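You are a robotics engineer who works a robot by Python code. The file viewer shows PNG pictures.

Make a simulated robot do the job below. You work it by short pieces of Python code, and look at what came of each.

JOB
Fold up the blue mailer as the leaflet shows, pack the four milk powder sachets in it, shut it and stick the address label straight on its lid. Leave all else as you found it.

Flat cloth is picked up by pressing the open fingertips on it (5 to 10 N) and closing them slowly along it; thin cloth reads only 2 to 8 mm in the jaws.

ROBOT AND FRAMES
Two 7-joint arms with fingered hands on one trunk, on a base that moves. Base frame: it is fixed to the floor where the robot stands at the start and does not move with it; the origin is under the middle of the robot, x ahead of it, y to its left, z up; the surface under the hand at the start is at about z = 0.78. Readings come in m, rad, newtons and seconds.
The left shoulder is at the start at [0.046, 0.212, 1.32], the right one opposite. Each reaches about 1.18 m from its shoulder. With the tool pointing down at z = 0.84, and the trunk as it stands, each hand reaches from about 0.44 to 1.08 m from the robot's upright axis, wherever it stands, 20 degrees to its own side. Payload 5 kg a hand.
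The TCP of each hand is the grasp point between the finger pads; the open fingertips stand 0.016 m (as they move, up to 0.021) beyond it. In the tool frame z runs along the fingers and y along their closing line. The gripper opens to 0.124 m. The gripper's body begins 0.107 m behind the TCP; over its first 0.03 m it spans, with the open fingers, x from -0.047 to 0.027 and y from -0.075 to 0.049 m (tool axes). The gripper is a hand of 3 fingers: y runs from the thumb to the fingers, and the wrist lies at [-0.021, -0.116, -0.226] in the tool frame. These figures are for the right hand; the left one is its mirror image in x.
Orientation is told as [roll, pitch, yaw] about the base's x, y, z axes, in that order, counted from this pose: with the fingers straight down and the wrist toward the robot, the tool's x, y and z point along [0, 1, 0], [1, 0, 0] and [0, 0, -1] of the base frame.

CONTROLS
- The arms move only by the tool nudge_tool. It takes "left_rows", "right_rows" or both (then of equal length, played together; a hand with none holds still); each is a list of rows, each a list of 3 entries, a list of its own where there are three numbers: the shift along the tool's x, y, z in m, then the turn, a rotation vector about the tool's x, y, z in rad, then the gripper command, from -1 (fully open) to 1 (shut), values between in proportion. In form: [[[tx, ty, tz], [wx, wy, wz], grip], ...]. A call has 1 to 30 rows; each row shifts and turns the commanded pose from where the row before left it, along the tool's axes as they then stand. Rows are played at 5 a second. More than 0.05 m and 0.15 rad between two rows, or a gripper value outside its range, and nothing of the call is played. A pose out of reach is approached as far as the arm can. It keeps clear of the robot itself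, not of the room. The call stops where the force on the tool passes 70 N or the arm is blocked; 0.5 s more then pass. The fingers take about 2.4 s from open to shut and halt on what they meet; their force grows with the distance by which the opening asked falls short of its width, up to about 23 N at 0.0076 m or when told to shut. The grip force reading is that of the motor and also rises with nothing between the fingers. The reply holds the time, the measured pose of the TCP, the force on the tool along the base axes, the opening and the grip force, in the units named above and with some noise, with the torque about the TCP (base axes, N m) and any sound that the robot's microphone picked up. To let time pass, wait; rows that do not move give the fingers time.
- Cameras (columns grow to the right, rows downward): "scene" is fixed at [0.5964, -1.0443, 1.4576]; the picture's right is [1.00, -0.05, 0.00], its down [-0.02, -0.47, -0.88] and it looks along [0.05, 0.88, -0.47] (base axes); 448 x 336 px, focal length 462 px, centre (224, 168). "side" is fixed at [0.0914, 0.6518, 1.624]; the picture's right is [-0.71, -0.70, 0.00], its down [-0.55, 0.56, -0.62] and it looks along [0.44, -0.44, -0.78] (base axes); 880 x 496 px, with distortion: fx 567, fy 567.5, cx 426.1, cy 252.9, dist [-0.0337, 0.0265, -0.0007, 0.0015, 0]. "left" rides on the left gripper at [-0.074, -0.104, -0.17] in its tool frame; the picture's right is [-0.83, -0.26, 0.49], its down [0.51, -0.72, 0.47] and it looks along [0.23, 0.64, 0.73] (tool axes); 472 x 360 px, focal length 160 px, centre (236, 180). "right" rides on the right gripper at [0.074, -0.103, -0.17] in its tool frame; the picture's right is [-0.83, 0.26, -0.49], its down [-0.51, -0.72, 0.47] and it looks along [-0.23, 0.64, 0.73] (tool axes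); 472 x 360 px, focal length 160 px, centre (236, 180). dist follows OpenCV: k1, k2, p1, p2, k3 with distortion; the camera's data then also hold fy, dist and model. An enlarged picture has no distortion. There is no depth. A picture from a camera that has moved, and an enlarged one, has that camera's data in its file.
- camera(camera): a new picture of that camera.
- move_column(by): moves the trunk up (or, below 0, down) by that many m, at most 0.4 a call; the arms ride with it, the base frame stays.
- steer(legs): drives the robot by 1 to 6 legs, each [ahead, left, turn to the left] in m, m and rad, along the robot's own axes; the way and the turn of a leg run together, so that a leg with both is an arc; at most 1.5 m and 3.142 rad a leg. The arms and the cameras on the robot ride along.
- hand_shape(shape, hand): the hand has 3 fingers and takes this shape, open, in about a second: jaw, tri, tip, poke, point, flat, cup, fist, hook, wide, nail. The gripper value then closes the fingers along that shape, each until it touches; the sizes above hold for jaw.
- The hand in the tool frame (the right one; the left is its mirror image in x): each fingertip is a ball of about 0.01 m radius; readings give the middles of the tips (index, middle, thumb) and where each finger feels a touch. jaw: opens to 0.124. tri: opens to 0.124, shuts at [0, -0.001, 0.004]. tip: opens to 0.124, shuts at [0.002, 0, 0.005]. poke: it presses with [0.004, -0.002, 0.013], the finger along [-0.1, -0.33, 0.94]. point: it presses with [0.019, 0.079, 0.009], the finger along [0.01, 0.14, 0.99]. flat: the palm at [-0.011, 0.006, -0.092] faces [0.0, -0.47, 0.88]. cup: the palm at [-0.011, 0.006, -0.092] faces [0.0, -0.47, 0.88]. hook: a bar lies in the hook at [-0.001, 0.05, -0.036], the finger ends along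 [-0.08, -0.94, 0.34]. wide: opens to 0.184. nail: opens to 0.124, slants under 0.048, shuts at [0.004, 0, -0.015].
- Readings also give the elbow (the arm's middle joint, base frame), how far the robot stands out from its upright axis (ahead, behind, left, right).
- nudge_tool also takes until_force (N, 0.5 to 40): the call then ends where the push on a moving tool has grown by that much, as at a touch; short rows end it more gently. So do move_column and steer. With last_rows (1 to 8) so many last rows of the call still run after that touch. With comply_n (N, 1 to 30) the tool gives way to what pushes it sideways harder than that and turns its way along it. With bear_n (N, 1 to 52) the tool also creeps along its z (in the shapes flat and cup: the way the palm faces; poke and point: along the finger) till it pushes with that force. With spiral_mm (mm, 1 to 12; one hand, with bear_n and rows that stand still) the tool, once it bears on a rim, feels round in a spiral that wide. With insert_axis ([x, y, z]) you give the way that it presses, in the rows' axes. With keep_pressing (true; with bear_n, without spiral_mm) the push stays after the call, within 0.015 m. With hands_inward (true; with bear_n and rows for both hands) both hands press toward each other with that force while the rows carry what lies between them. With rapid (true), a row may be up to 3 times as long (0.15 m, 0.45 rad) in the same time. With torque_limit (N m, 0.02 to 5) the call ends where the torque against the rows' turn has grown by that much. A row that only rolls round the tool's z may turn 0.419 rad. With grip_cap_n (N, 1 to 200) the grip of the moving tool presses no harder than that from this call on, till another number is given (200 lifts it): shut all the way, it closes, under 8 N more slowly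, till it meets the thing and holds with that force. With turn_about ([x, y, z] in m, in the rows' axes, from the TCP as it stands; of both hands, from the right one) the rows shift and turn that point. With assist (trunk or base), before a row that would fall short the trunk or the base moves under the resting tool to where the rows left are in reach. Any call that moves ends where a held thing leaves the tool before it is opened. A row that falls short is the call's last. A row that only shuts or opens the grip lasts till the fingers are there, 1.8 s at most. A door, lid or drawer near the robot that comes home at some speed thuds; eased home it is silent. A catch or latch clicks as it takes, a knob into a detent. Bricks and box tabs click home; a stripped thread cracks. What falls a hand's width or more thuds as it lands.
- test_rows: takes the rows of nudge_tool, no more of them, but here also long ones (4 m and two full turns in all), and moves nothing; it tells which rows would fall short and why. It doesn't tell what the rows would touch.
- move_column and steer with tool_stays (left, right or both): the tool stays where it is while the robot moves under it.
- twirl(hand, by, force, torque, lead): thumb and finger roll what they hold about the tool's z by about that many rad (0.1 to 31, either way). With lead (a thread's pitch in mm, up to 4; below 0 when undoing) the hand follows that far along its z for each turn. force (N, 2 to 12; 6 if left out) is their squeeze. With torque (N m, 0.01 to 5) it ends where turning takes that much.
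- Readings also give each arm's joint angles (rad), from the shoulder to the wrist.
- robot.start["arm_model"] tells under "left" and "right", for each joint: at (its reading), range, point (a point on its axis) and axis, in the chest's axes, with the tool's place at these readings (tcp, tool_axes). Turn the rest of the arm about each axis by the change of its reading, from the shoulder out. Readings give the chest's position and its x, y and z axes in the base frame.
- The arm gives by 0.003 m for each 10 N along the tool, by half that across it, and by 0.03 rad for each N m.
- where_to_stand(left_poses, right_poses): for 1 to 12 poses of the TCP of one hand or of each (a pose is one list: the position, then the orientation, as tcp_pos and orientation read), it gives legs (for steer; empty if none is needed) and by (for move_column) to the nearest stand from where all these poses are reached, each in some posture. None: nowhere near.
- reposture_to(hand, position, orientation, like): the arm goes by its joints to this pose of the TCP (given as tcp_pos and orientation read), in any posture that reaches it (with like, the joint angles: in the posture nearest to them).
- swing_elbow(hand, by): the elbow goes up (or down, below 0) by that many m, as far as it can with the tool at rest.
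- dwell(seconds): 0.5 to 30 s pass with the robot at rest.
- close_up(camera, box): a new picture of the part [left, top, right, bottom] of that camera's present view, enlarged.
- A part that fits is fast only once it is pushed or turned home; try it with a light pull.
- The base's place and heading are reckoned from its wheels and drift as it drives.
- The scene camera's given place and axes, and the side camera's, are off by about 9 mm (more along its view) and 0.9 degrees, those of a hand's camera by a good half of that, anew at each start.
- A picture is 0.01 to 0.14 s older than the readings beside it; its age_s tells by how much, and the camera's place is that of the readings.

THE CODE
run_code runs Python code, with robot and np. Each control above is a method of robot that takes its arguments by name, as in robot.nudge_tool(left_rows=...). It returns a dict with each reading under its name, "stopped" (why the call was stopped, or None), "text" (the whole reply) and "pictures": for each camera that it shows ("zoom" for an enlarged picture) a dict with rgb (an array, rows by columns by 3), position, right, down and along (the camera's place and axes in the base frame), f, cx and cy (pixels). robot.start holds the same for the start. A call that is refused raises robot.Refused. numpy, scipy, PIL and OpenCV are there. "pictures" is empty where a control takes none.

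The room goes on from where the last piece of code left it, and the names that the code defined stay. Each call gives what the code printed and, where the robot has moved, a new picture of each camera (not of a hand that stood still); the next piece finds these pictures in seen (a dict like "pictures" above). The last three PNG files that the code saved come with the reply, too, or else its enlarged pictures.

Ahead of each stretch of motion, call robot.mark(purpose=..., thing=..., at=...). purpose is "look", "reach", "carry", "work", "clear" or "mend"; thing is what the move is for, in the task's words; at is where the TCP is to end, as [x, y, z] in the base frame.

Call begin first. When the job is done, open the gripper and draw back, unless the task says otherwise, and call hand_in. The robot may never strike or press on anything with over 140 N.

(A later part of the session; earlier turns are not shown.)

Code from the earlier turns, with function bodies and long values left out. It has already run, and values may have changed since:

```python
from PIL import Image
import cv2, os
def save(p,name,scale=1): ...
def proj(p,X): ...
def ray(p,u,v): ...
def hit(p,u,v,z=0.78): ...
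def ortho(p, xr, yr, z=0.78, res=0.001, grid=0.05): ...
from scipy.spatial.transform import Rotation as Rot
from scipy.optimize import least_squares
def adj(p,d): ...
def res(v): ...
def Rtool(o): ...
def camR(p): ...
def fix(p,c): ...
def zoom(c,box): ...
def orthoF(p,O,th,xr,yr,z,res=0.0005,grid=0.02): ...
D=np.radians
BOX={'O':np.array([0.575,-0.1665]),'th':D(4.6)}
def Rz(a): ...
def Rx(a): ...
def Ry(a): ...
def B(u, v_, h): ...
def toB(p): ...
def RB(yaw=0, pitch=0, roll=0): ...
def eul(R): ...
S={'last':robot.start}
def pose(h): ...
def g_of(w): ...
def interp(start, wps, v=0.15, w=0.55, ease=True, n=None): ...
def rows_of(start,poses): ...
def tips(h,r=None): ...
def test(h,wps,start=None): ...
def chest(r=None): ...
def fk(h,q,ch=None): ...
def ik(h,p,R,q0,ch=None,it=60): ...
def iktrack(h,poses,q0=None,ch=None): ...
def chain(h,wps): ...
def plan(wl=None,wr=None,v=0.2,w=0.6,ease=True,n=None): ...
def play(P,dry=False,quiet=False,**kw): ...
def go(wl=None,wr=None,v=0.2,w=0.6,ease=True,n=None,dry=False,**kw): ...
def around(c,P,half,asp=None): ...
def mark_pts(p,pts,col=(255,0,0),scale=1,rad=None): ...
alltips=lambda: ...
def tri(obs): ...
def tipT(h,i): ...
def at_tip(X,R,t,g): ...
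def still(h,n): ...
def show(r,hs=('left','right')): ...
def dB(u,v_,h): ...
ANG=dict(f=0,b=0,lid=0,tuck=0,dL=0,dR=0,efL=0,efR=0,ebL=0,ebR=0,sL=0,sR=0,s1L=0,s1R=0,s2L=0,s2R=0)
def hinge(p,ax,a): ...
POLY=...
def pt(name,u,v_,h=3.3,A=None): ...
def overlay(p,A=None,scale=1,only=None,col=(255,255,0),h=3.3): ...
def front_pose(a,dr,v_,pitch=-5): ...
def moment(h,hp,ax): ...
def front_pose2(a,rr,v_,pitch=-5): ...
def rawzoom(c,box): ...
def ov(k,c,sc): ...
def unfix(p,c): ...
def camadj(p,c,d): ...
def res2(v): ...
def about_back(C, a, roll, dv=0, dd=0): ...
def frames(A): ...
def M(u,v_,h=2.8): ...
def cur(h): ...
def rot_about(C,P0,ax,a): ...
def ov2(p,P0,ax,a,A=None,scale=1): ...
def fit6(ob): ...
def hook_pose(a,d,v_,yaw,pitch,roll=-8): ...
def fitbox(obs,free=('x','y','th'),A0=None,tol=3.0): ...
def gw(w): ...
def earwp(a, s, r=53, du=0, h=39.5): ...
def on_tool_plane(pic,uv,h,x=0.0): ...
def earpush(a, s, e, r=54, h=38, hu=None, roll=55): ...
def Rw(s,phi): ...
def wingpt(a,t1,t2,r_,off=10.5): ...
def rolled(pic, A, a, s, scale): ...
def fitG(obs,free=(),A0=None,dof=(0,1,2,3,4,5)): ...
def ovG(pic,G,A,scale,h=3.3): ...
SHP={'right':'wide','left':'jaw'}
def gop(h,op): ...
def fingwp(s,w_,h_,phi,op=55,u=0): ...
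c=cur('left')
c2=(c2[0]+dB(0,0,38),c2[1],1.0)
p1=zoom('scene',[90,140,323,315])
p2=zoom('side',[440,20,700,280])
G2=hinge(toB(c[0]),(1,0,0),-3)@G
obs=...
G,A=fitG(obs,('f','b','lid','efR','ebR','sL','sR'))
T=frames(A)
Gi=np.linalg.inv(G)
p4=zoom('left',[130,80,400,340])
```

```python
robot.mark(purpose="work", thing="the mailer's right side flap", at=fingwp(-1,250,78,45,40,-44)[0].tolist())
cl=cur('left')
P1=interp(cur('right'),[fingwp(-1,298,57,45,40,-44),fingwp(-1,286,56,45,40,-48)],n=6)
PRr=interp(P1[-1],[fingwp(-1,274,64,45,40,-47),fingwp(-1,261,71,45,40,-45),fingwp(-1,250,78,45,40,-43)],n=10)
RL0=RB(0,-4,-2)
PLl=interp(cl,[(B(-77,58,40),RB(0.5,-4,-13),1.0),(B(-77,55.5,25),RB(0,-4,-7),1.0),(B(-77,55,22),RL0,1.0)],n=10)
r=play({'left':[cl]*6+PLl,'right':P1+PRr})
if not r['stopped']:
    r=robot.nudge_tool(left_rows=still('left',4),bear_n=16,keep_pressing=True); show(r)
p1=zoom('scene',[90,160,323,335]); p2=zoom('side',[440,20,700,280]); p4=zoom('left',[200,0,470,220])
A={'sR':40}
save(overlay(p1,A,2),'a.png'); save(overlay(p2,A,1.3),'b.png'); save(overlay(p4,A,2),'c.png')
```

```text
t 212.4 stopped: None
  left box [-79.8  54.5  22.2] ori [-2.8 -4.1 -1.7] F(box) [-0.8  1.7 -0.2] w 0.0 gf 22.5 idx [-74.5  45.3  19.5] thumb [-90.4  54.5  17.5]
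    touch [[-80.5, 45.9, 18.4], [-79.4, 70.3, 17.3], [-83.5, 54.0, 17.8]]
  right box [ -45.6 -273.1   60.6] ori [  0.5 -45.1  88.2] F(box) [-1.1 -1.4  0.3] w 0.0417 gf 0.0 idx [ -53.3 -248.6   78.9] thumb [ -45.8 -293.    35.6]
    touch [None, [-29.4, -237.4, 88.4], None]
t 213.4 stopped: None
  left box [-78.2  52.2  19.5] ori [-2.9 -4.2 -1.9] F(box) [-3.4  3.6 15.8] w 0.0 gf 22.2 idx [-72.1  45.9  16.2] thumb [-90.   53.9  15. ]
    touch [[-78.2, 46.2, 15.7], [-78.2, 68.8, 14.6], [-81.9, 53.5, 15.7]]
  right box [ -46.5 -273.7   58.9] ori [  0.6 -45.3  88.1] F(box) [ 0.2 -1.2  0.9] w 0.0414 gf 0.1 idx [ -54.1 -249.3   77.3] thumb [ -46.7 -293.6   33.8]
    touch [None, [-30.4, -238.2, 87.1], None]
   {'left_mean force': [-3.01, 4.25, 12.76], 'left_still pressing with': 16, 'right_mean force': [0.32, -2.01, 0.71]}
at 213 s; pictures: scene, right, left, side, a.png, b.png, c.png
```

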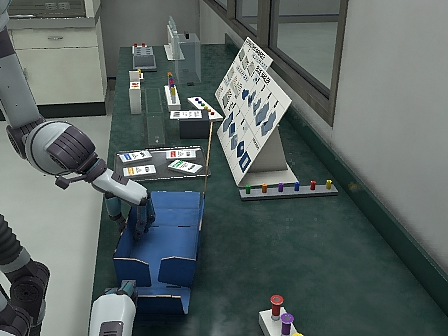

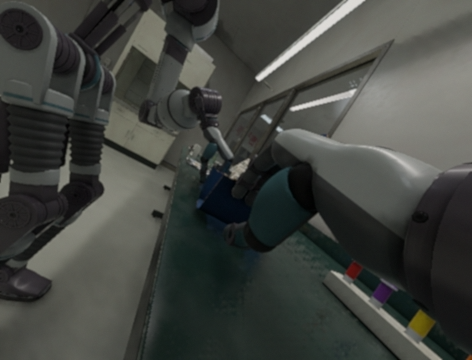

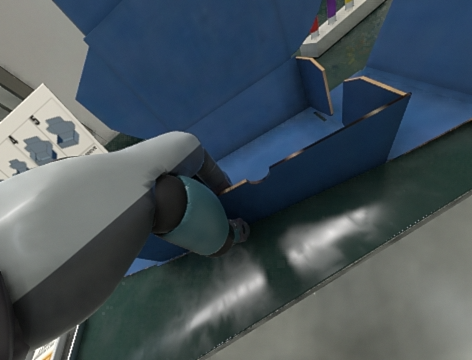

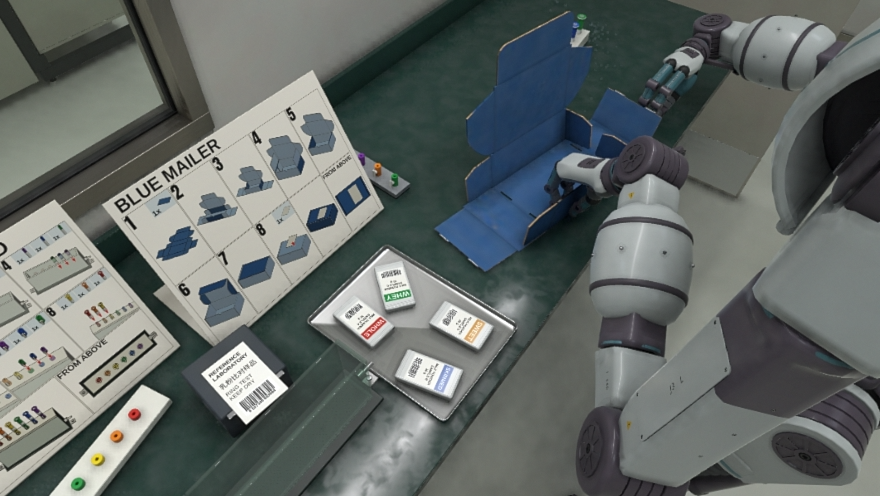

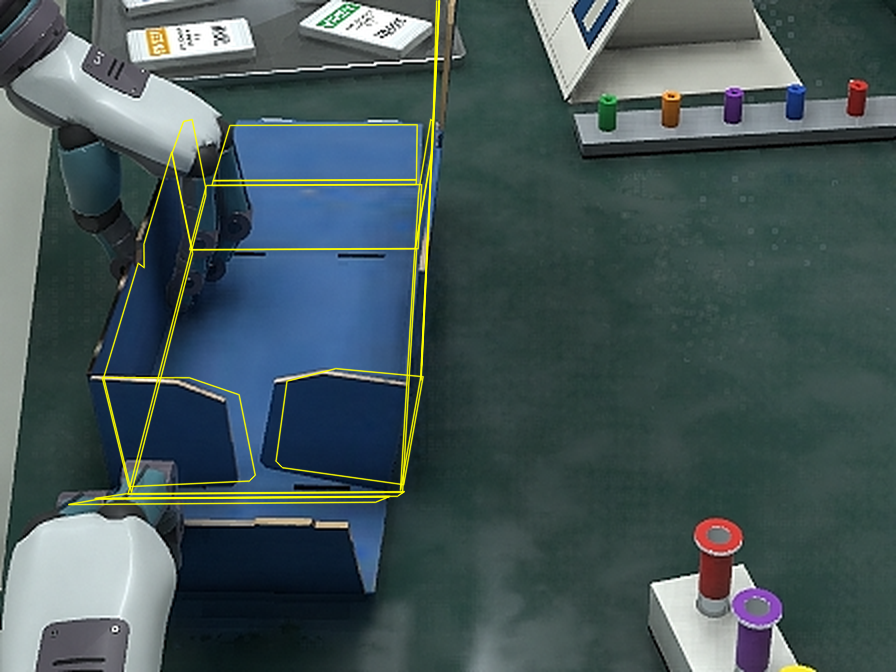

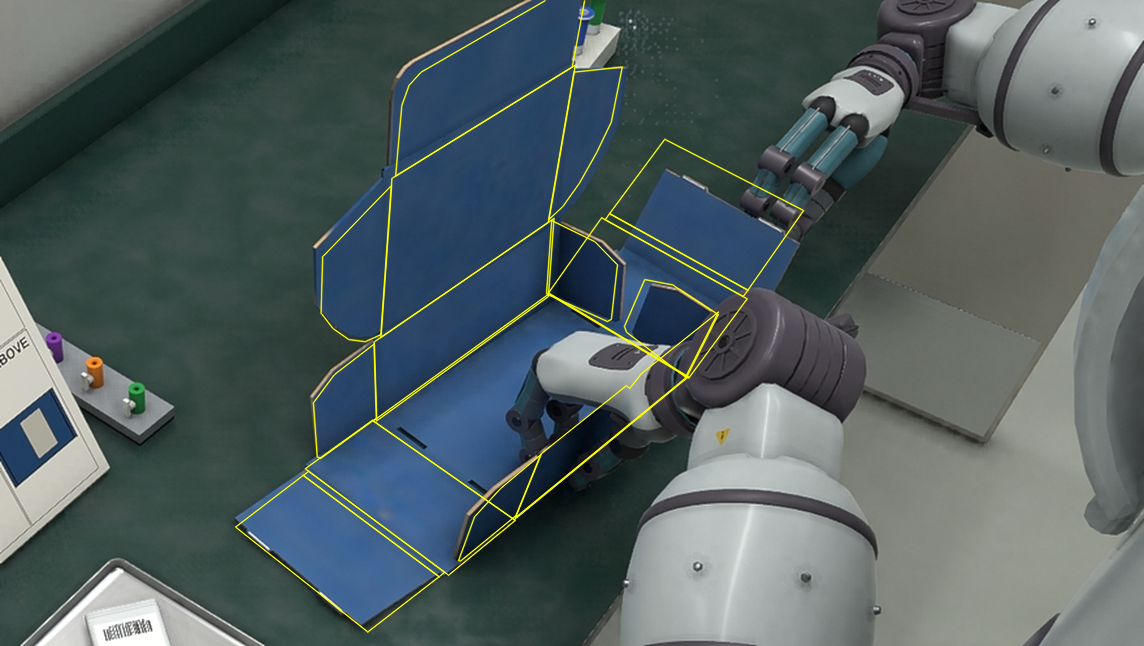

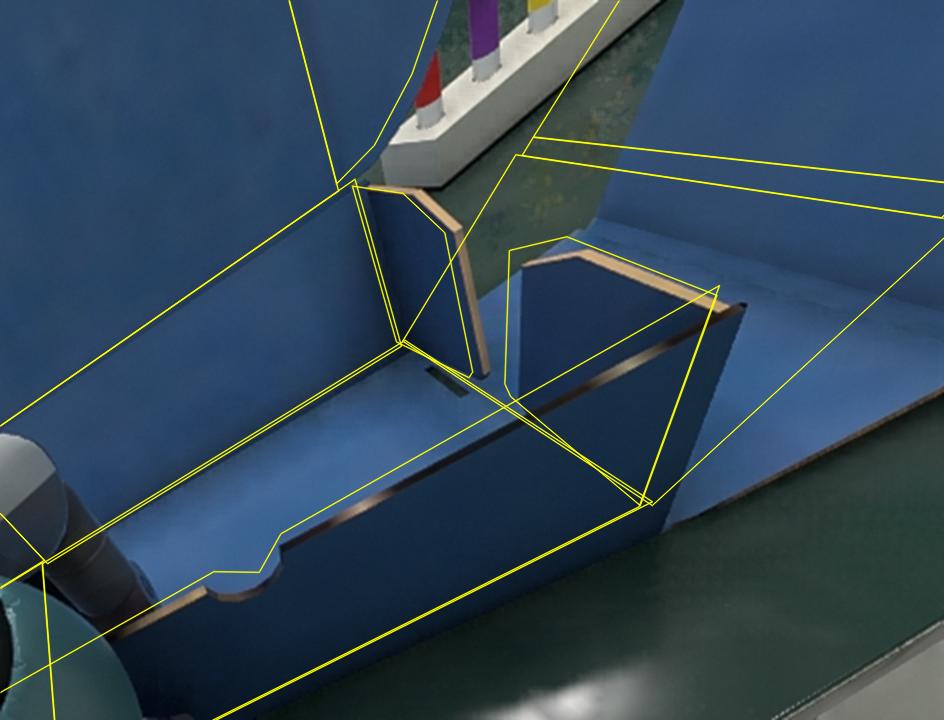

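```python
obs=[(p1,2,'s2R',M(71,-287,1.6),(349,523)),(p1,2,'sR',M(77,-201.5,1.6),(375,590)),(p1,2,'floor',M(40,-114),(321,487)),(p1,2,'floor',M(40,114),(361,256)),
(p1,2,'efR',M(-139,-189,1.6),(224,401)),(p1,2,'f',M(-156,-117,1.6),(91,377)),(p1,2,'ebR',M(139,-189,1.6),(275,381)),(p1,2,'s2L',M(71,287),(421,124)),
(p2,1.3,'s2R',M(71,-287,1.6),(667,169)),(p2,1.3,'s2R',M(-71,-287,1.6),(798,241)),(p2,1.3,'floor',M(40,114),(412,438)),(p2,1.3,'s2L',M(71,287),(235,521)),(p2,1.3,'s2L',M(-71,287),(362,623)),
(p2,1.3,'dL',M(274,181,1.6),(315,248)),(p2,1.3,'ebL',M(139,189,1.6),(311,399)),(p2,1.3,'efL',M(-139,189,1.6),(465,515)),(p2,1.3,'ebR',M(139,-189,1.6),(623,264)),(p2,1.3,'efR',M(-139,-189,1.6),(650,284)),
(p4,2,'floor',M(40,-114),(447,381)),(p4,2,'ebR',M(139,-189,1.6),(457,230)),(p4,2,'efR',M(-139,-189,1.6),(524,264)),(p4,2,'f',M(-156,-117,1.6),(743,305)),(p4,2,'s2R',M(73,-208),(597,218))]
G,A=fitG(obs,('f','b','lid','efR','ebR','sL','sR','s1R','s2R'),A0={'sR':15,'s1R':25,'s2R':25})
T=frames(A)
for X in (M(-71,-287),M(71,-287)): print((G@T['s2R']@np.r_[X,1])[:3].round())
for X in ((-76,120,0),(76,120,0),(-76,-120,0),(76,-120,0)): print((G@np.r_[X,1])[:3].round(1))
p3=zoom('right',[150,130,310,290])
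save(ovG(p1,G,A,2),'a.png'); save(ovG(p2,G,A,1.3),'b.png'); save(np.clip(p3['rgb'].astype(float)*2.2,0,255).astype(np.uint8),'c.png',2)
```

```text
pose [-5.3 -0.3 -0.5  0.2  0.5 -1.9] {'f': 86.7, 'b': 78.5, 'lid': 6.1, 'efR': 87.8, 'ebR': 92.9, 'sL': 0.9, 'sR': 8.9, 's1R': 23.4, 's2R': 36.1} rms 1.08 max 3.9 15
[ -84. -234.   91.]
[  59. -238.   90.]
[-77.3 122.2   0.6]
[ 74.6 117.1  -0.7]
[ -85.3 -117.7   -0.3]
[  66.6 -122.7   -1.6]
at 213 s; pictures: a.png, b.png, c.png
```

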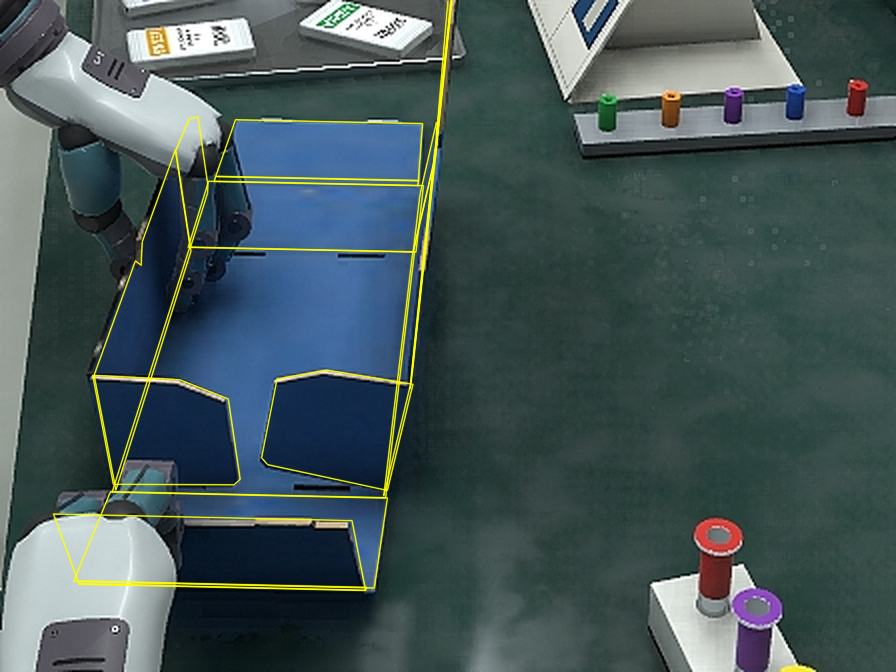

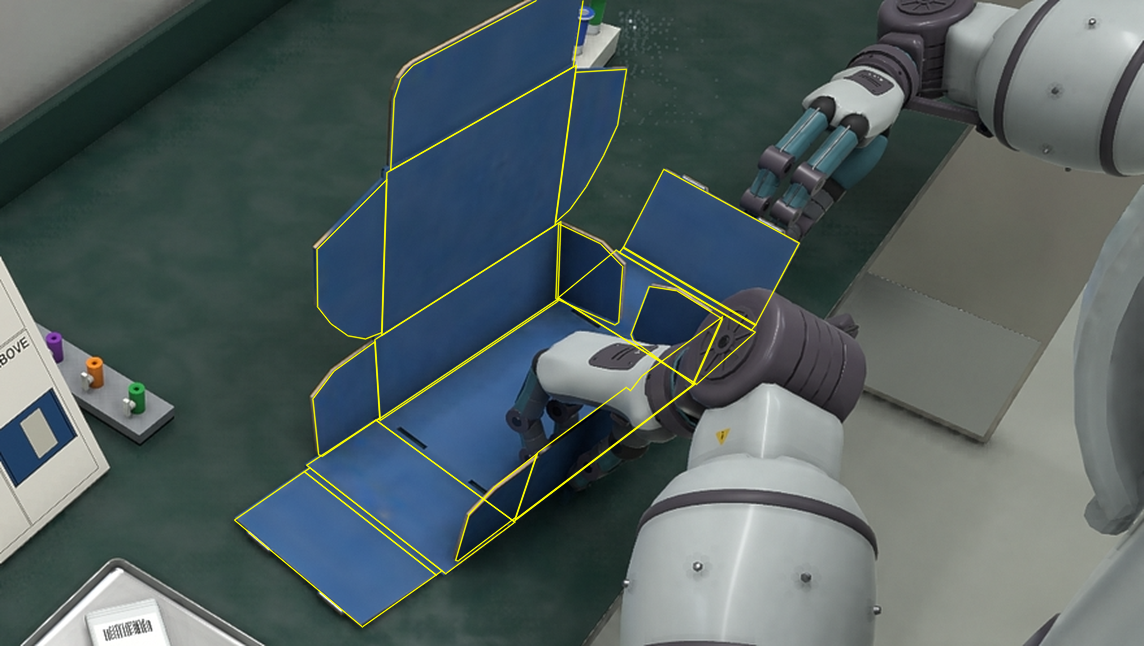

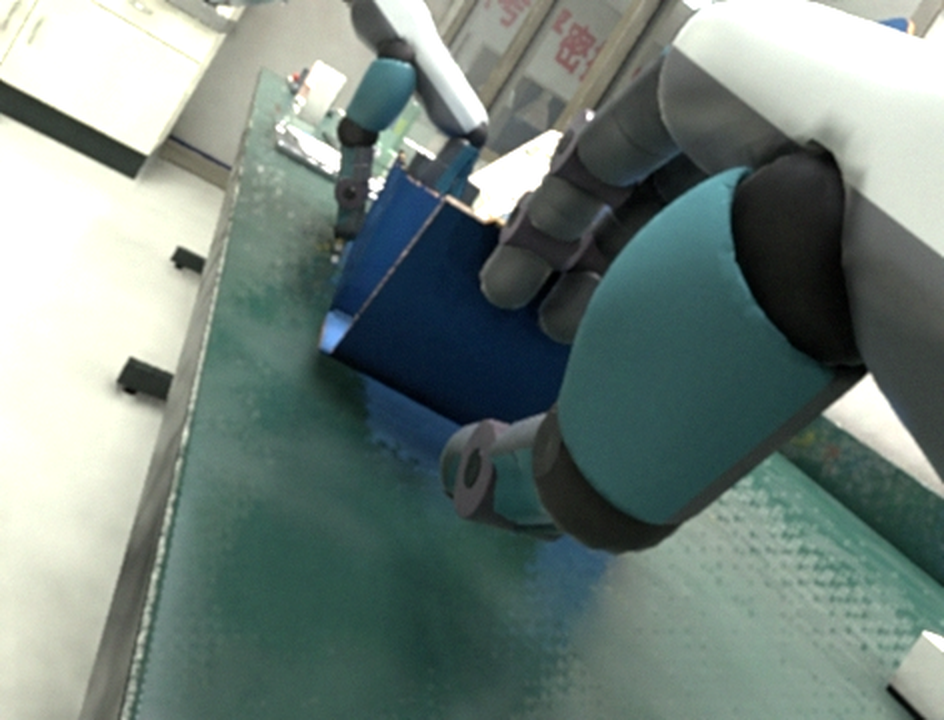

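```python
def applyG(G,A=None,keys=()):
    o=B(G[0,3],G[1,3],0)[:2]; BOX['th']+=np.arctan2(G[1,0],G[0,0]); BOX['O']=o
    for k in keys: ANG[k]=float(A[k])
applyG(G,A,('f','b','lid','efR','ebR')); print(BOX); show(S['last'])
st=[((25,15,22),67,45,12),((45,15,21),65,44,11),((68,16,21),62,41,10.5),((88,19,22),58,37,10.5),((90,30,28),54,34,10.5)]
W=[fingwp(-1,*wingpt(*a,r_,off),phi,42,-32) for a,r_,phi,off in st]
print([wingpt(*a,r_,off).round() for a,r_,phi,off in st])
robot.mark(purpose="work", thing="the mailer's right side wall", at=W[-1][0].tolist())
r=go(wr=W,v=0.075); show(r,('left',))
p1=zoom('scene',[90,160,323,335]); p2=zoom('side',[490,40,690,200]); p4=zoom('left',[200,0,470,220])
A={'sR':90,'s1R':30,'s2R':28}
save(overlay(p1,A,2),'a.png'); save(overlay(p2,A,1.3),'b.png'); save(overlay(p4,A,2),'c.png')
```

```text
{'O': array([ 0.49582703, -0.15258663]), 'th': np.float64(-0.06190261795909871)}
t 213.4 stopped: None
  left box [-74.6  50.1  19.5] ori [-2.9 -4.2 -1.9] F(box) [-3.5  3.5 15.8] w 0.0 gf 22.2 idx [-68.2  44.   16.2] thumb [-86.4  51.4  15. ]
    touch [[-74.3, 44.1, 15.7], [-75.1, 66.6, 14.6], [-78.3, 51.2, 15.7]]
  right box [ -32.1 -274.6   58.9] ori [  0.6 -45.3  88.1] F(box) [ 0.3 -1.2  0.9] w 0.0414 gf 0.1 idx [ -40.5 -250.5   77.3] thumb [ -31.7 -294.5   33.8]
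    touch [None, [-17.2, -238.6, 87.1], None]
   {'left_mean force': [-3.01, 4.25, 12.76], 'left_still pressing with': 16, 'right_mean force': [0.32, -2.01, 0.71]}
[array([242.,  94.]), array([203., 128.]), array([146., 147.]), array([ 93., 141.]), array([ 77., 127.])]
t 217.6 stopped: None
  right box [ -33.9 -104.7  116.1] ori [ -0.2 -34.   86.3] F(box) [ 0.5 -0.8  1.9] w 0.0432 gf 0.1 idx [-41.5 -77.1 129.2] thumb [ -33.8 -129.7   96.3]
    touch [[-46.7, -68.7, 120.5], None, None]
   {'left_still pressing with': 16}
t 217.6 stopped: None
  left box [-73.6  52.2  20.6] ori [-2.8 -4.4 -1.7] F(box) [-2.5  6.4 14.4] w 0.0 gf 22.9 idx [-67.9  40.3  17.1] thumb [-84.   51.2  16.4]
    touch [[-74.0, 41.0, 17.0], [-73.7, 67.2, 15.6], [-77.5, 51.3, 16.4]]
   {'left_still pressing with': 16}
at 218 s; pictures: scene, right, side, a.png, b.png, c.png
```

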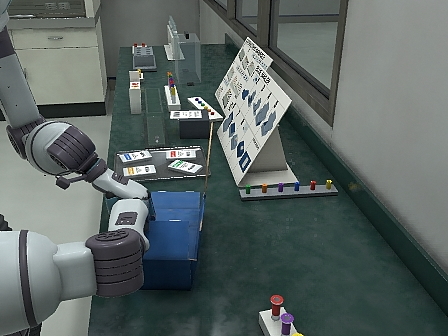

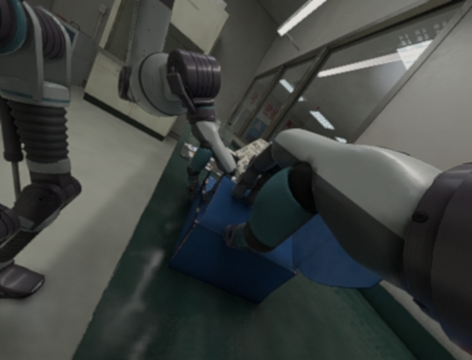

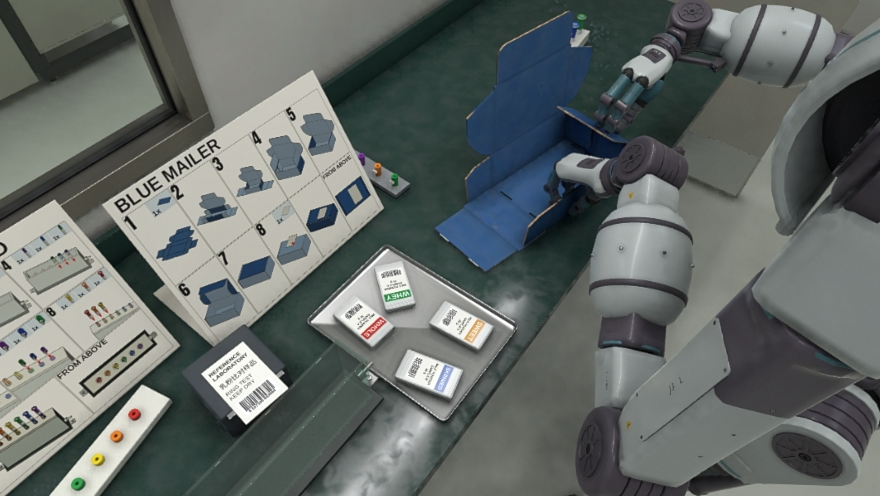

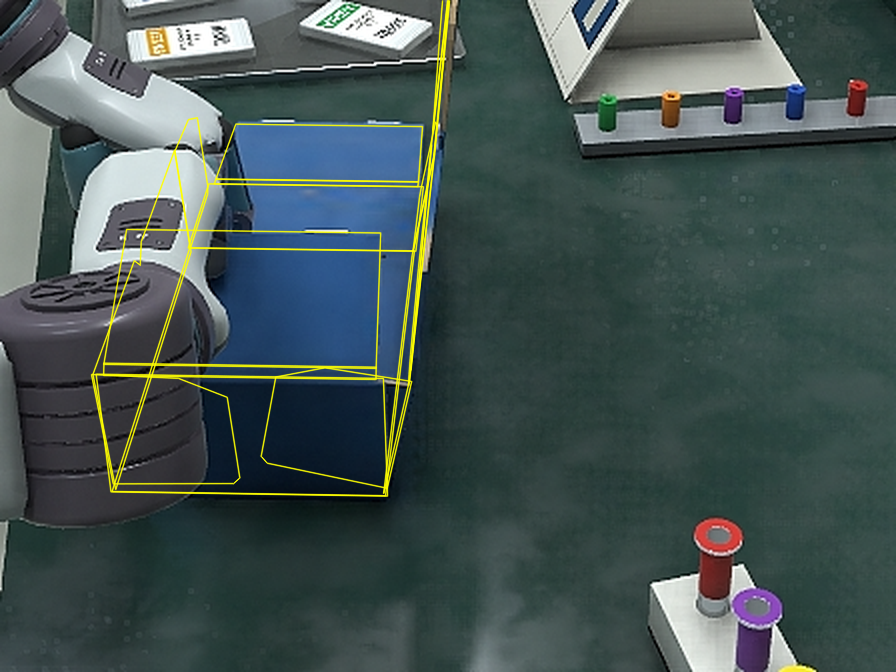

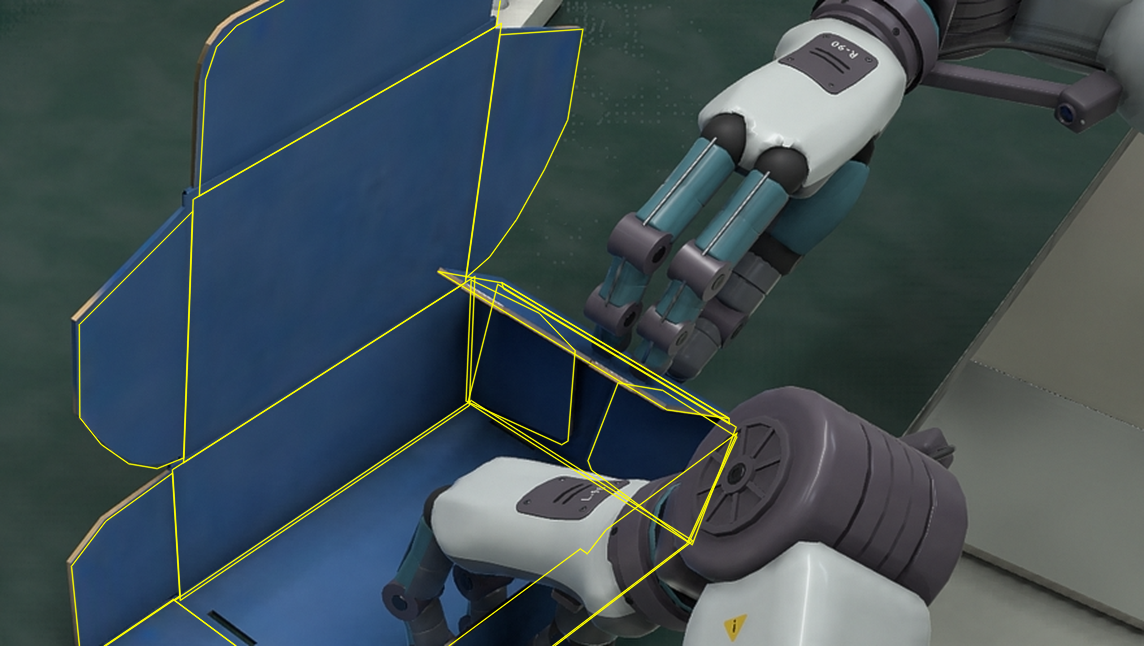

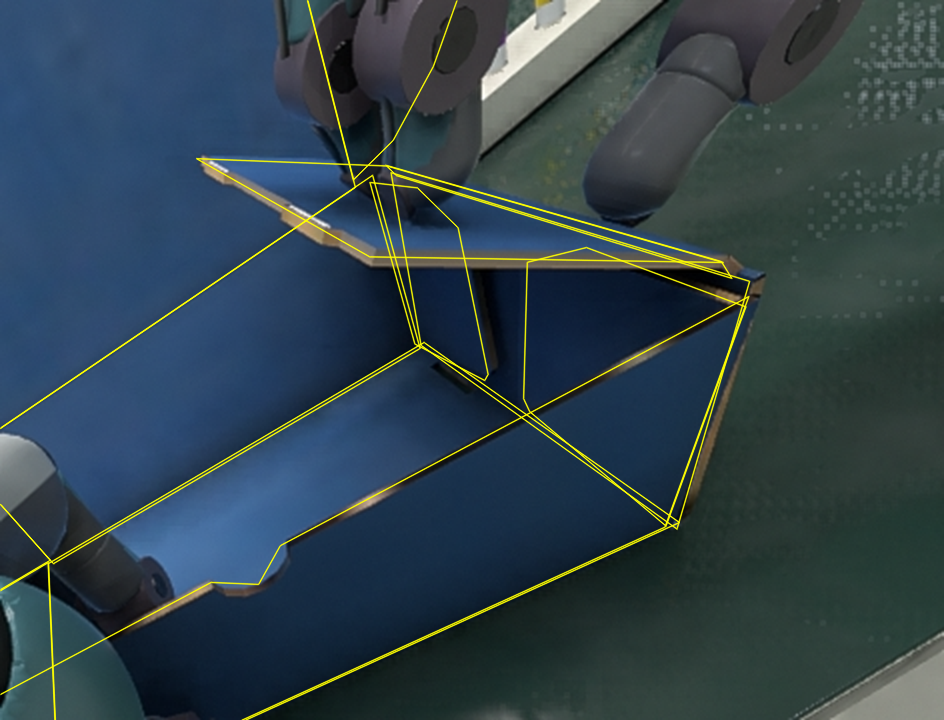

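```python
def rollwp(s,sig,ht,r_=52,u=-32,wt=131.5,op=None):
    t1=sig/2+4*(180-sig)/90; F=wingpt(90,t1,sig-t1,r_); T_=np.array([wt,ht]); d=F-T_
    phi=np.degrees(np.arctan2(d[1],-d[0])); o=np.linalg.norm(d)-19
    return fingwp(s,F[0],F[1],phi,o if op is None else op,u)
W=[fingwp(-1,*wingpt(90,40,35,53),27,52,-32),rollwp(-1,92,69),rollwp(-1,110,59),rollwp(-1,125,50)]
print([(toB(w[0]).round(),round((1-w[2])*92)) for w in W])
r=go(wr=W,v=0.05); show(r,('left',))
p1=zoom('scene',[90,160,323,335]); p2=zoom('side',[490,40,690,200]); p4=zoom('left',[200,0,470,220])
A={'sR':90,'s1R':65,'s2R':60}
save(overlay(p1,A,2),'a.png'); save(overlay(p2,A,1.3),'b.png'); save(overlay(p4,A,2),'c.png')
```

```text
[(array([ -35., -102.,  101.]), 52), (array([-35., -99.,  87.]), 54), (array([-35., -98.,  74.]), 53), (array([ -35., -100.,   62.]), 48)]
t 219.7 stopped: None
  right box [ -35.  -102.3   62. ] ori [ -0.3 -12.7  86.9] F(box) [ 1.1 -1.   5.1] w 0.0472 gf 4.8 idx [-43.2 -70.6  64. ] thumb [ -34.5 -133.    52.1]
    touch [[-43.2, -74.5, 58.4], [-17.8, -68.9, 54.5], [-34.7, -124.3, 50.5]]
   {'left_still pressing with': 16}
t 219.7 stopped: None
  left box [-75.4  50.3  20.1] ori [-2.8 -4.4 -1.7] F(box) [-1.9 -0.3 14.7] w 0.0 gf 23.0 idx [-69.2  42.9  15.2] thumb [-85.2  50.3  17.2]
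    touch [[-74.7, 42.2, 15.9], [-74.1, 65.7, 15.2], [-78.2, 51.5, 16.6]]
   {'left_still pressing with': 16}
at 220 s; pictures: scene, right, side, a.png, b.png, c.png
```

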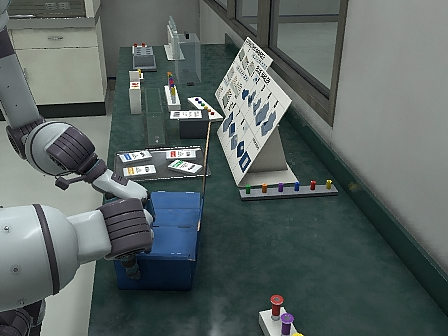

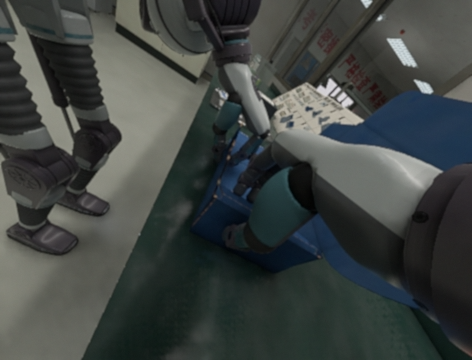

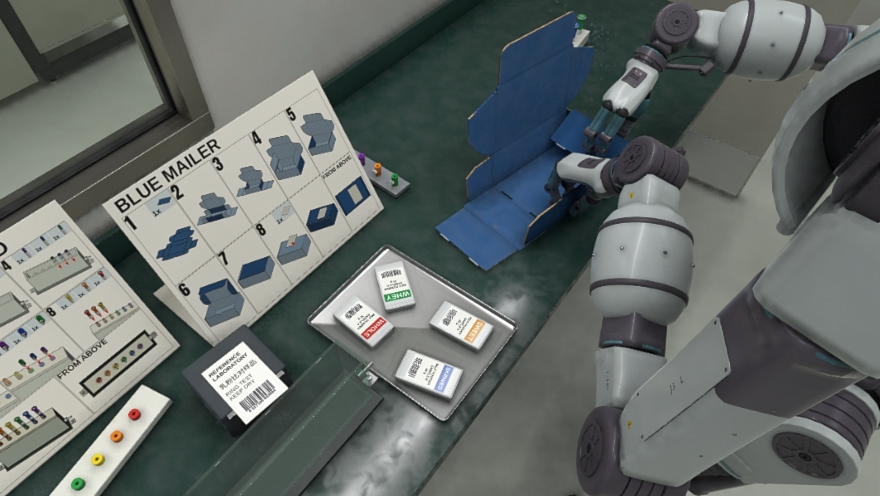

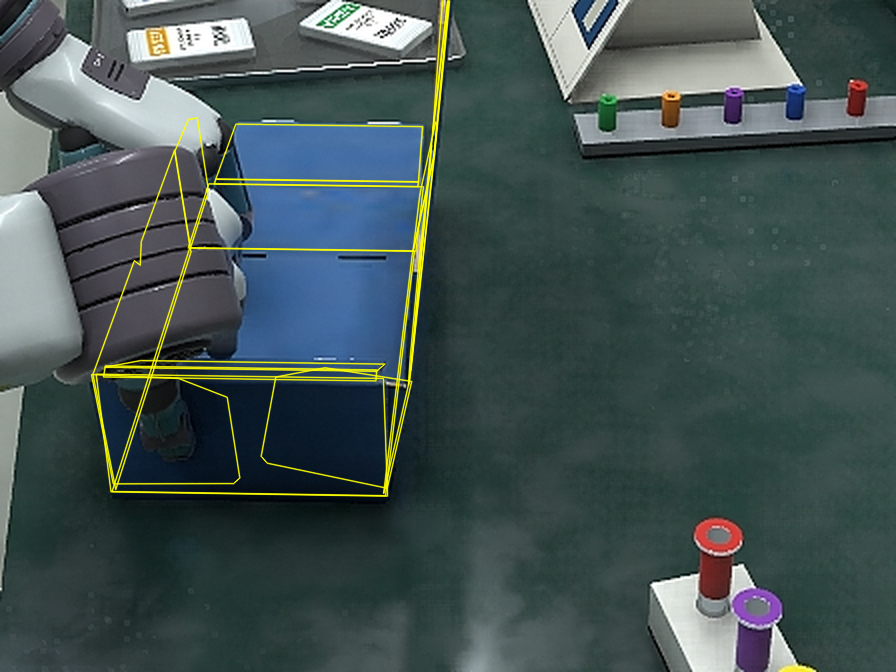

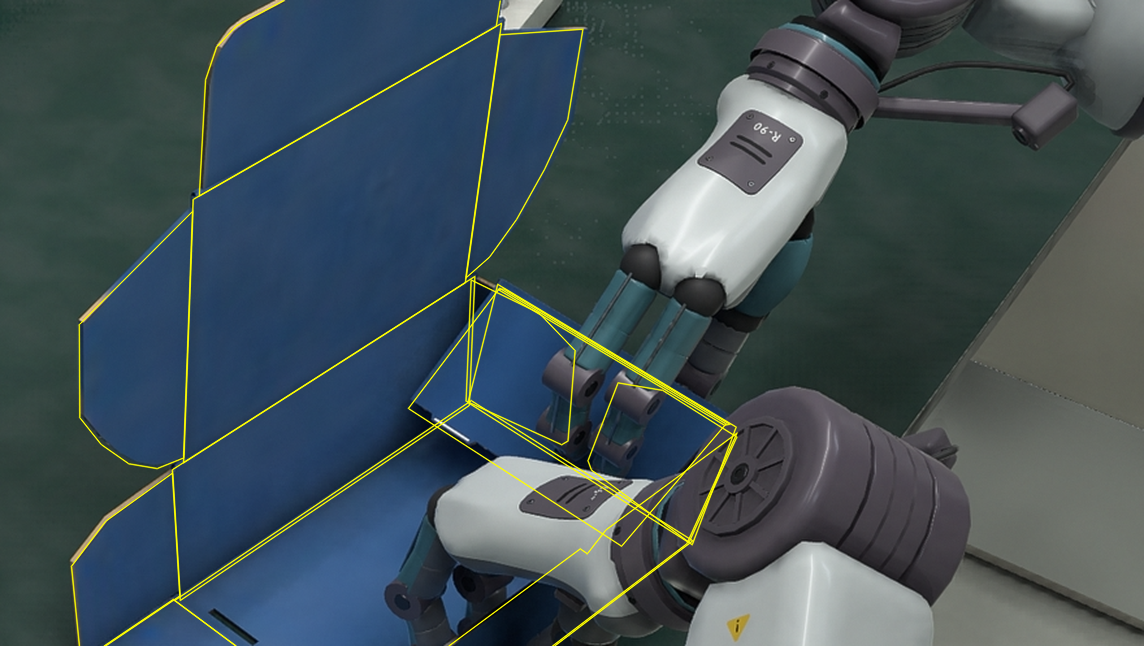

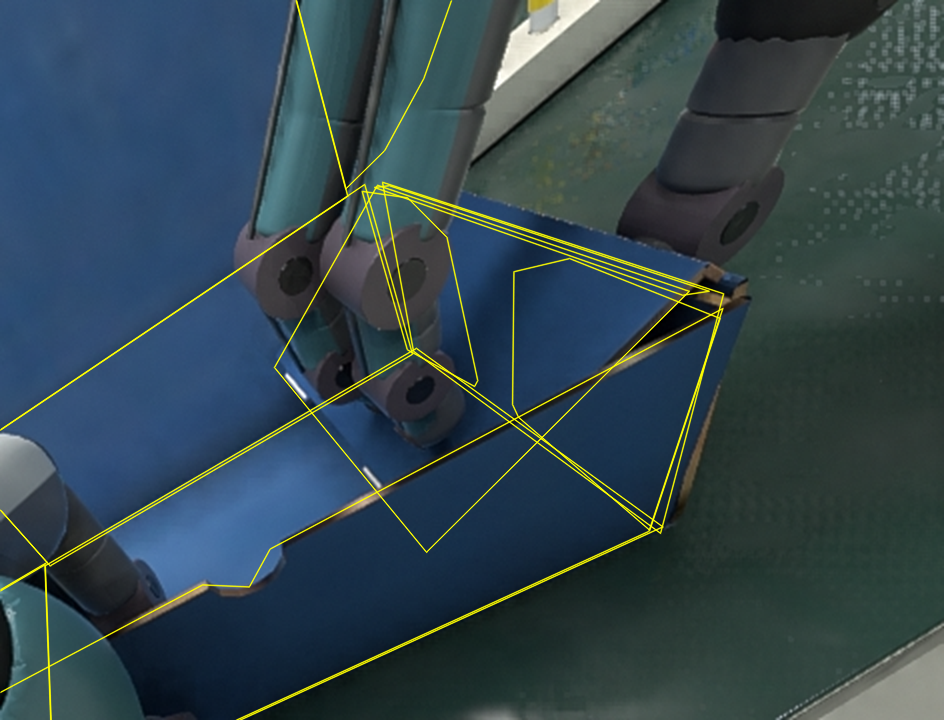

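```python
W=[rollwp(-1,140,43,wt=132),rollwp(-1,155,37,wt=132),rollwp(-1,168,33,wt=131.5),rollwp(-1,180,31.5,wt=131)]
print([(toB(w[0]).round(),round((1-w[2])*92)) for w in W])
P=plan(wr=W,n=14); P['right']+=[P['right'][-1]]*2
r=play(P); show(r,('left',)); print([l for l in r['text'].split('\n') if 'sound' in l or 'click' in l or 'heard' in l])
p1=zoom('scene',[90,160,323,335]); p2=zoom('side',[490,40,690,200]); p4=zoom('left',[250,30,440,190])
A={'sR':90,'s1R':90,'s2R':90}
save(overlay(p1,A,2),'a.png'); save(p2,'b.png',1.3); save(p4,'c.png',2)
```

```text
[(array([ -35., -103.,   53.]), 41), (array([ -35., -108.,   45.]), 31), (array([ -35., -113.,   39.]), 20), (array([ -35., -117.,   36.]), 8)]
t 223.0 stopped: None
  right box [ -35.7 -107.8   54.7] ori [-0.4 -3.2 86.3] F(box) [-0.6 13.3 41.2] w 0.0485 gf 5.1 idx [-44.5 -72.4  52. ] thumb [ -35.5 -135.1   50.6]
    touch [[-45.5, -73.8, 45.4], [-17.7, -72.3, 42.0], [-36.2, -124.2, 50.1]]
   {'left_mean force': [2.05, -4.23, 15.01], 'left_still pressing with': 16, 'right_mean force': [0.25, 12.9, 41.7]}
t 223.0 stopped: None
  left box [-75.5  50.5  19.7] ori [-3.1 -4.5 -1.8] F(box) [ 2.5 -4.3 15.7] w 0.0 gf 22.8 idx [-67.9  42.6  16.1] thumb [-85.3  50.5  16.8]
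    touch [[-74.4, 42.3, 15.1], [-74.4, 66.4, 14.4], [-77.5, 49.9, 15.8]]
   {'left_mean force': [2.05, -4.23, 15.01], 'left_still pressing with': 16, 'right_mean force': [0.25, 12.9, 41.7]}
[]
at 223 s; pictures: scene, right, side, a.png, b.png, c.png
```

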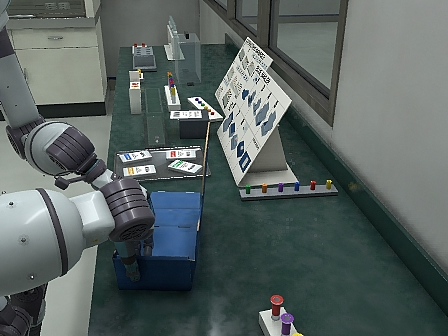

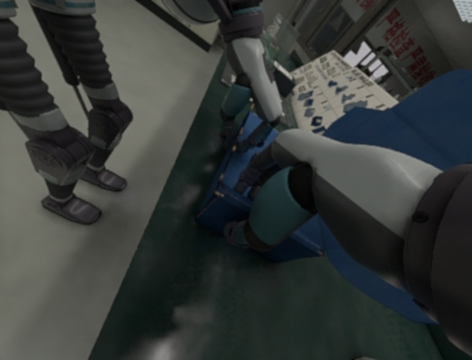

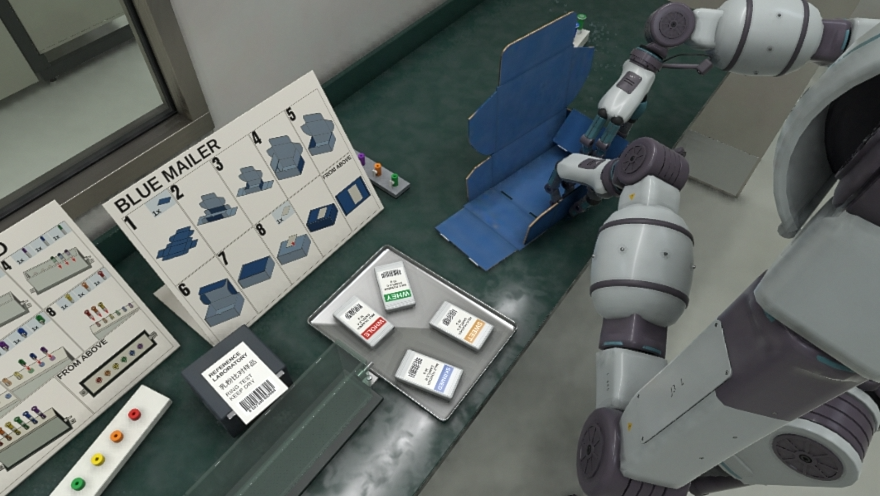

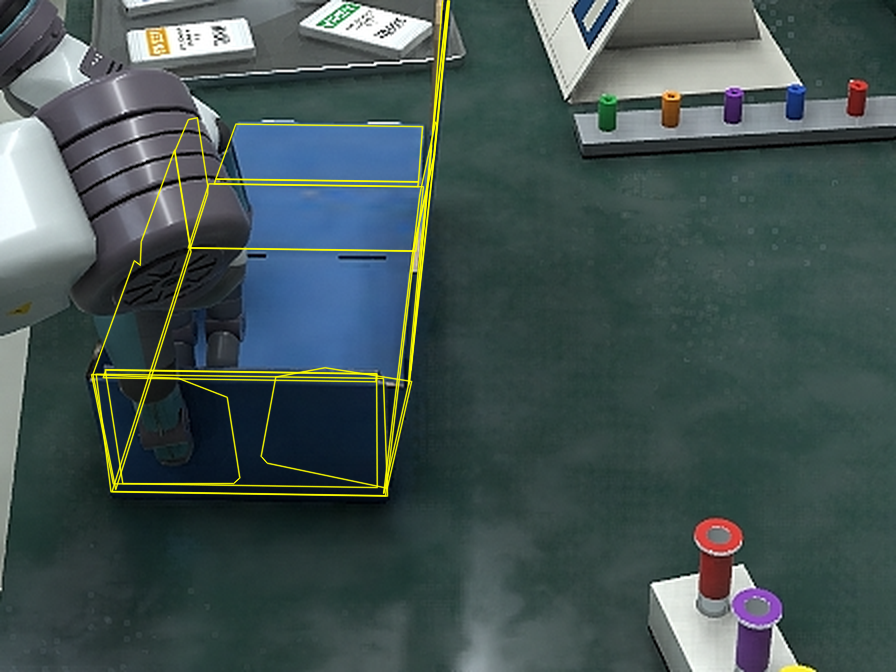

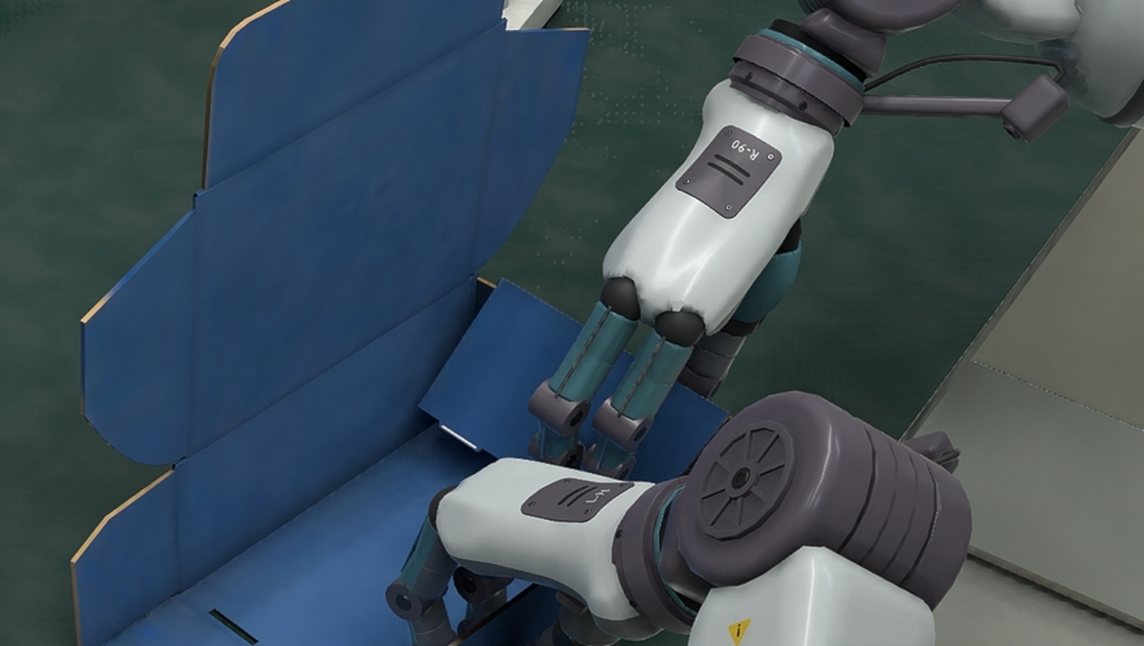

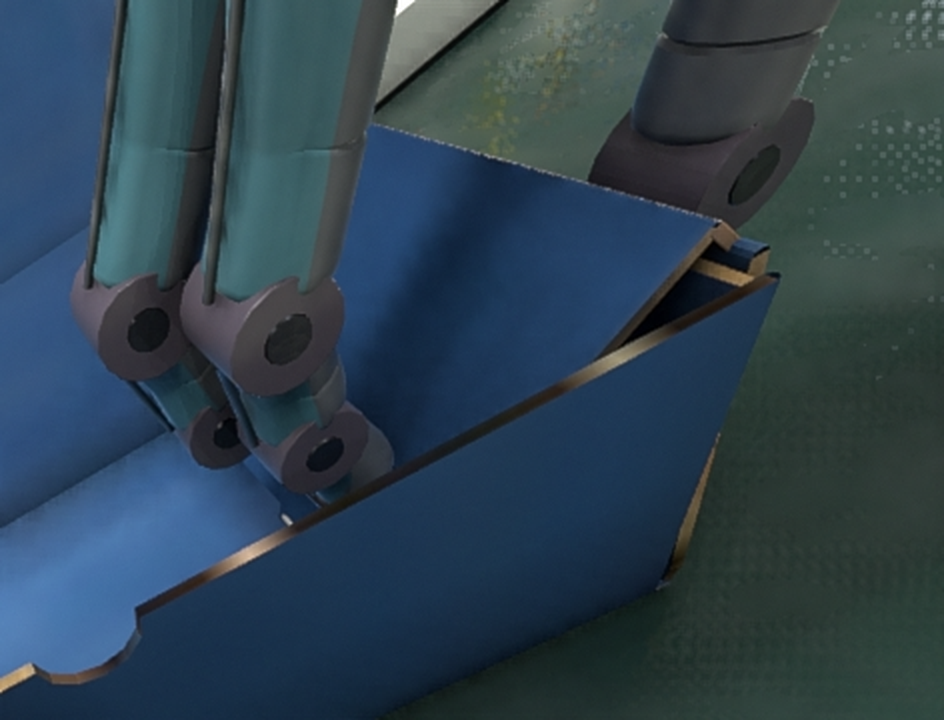

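```python
p1=around('scene',B(60,-118,80),28); p2=around('side',B(55,-112,75),40); p3=zoom('right',[250,170,360,280]); p4=zoom('left',[365,55,425,110])
save(p1,'a.png',2); save(p2,'b.png',1.2); save(p4,'c.png',2)
```

```text
at 223 s; pictures: a.png, b.png, c.png
```

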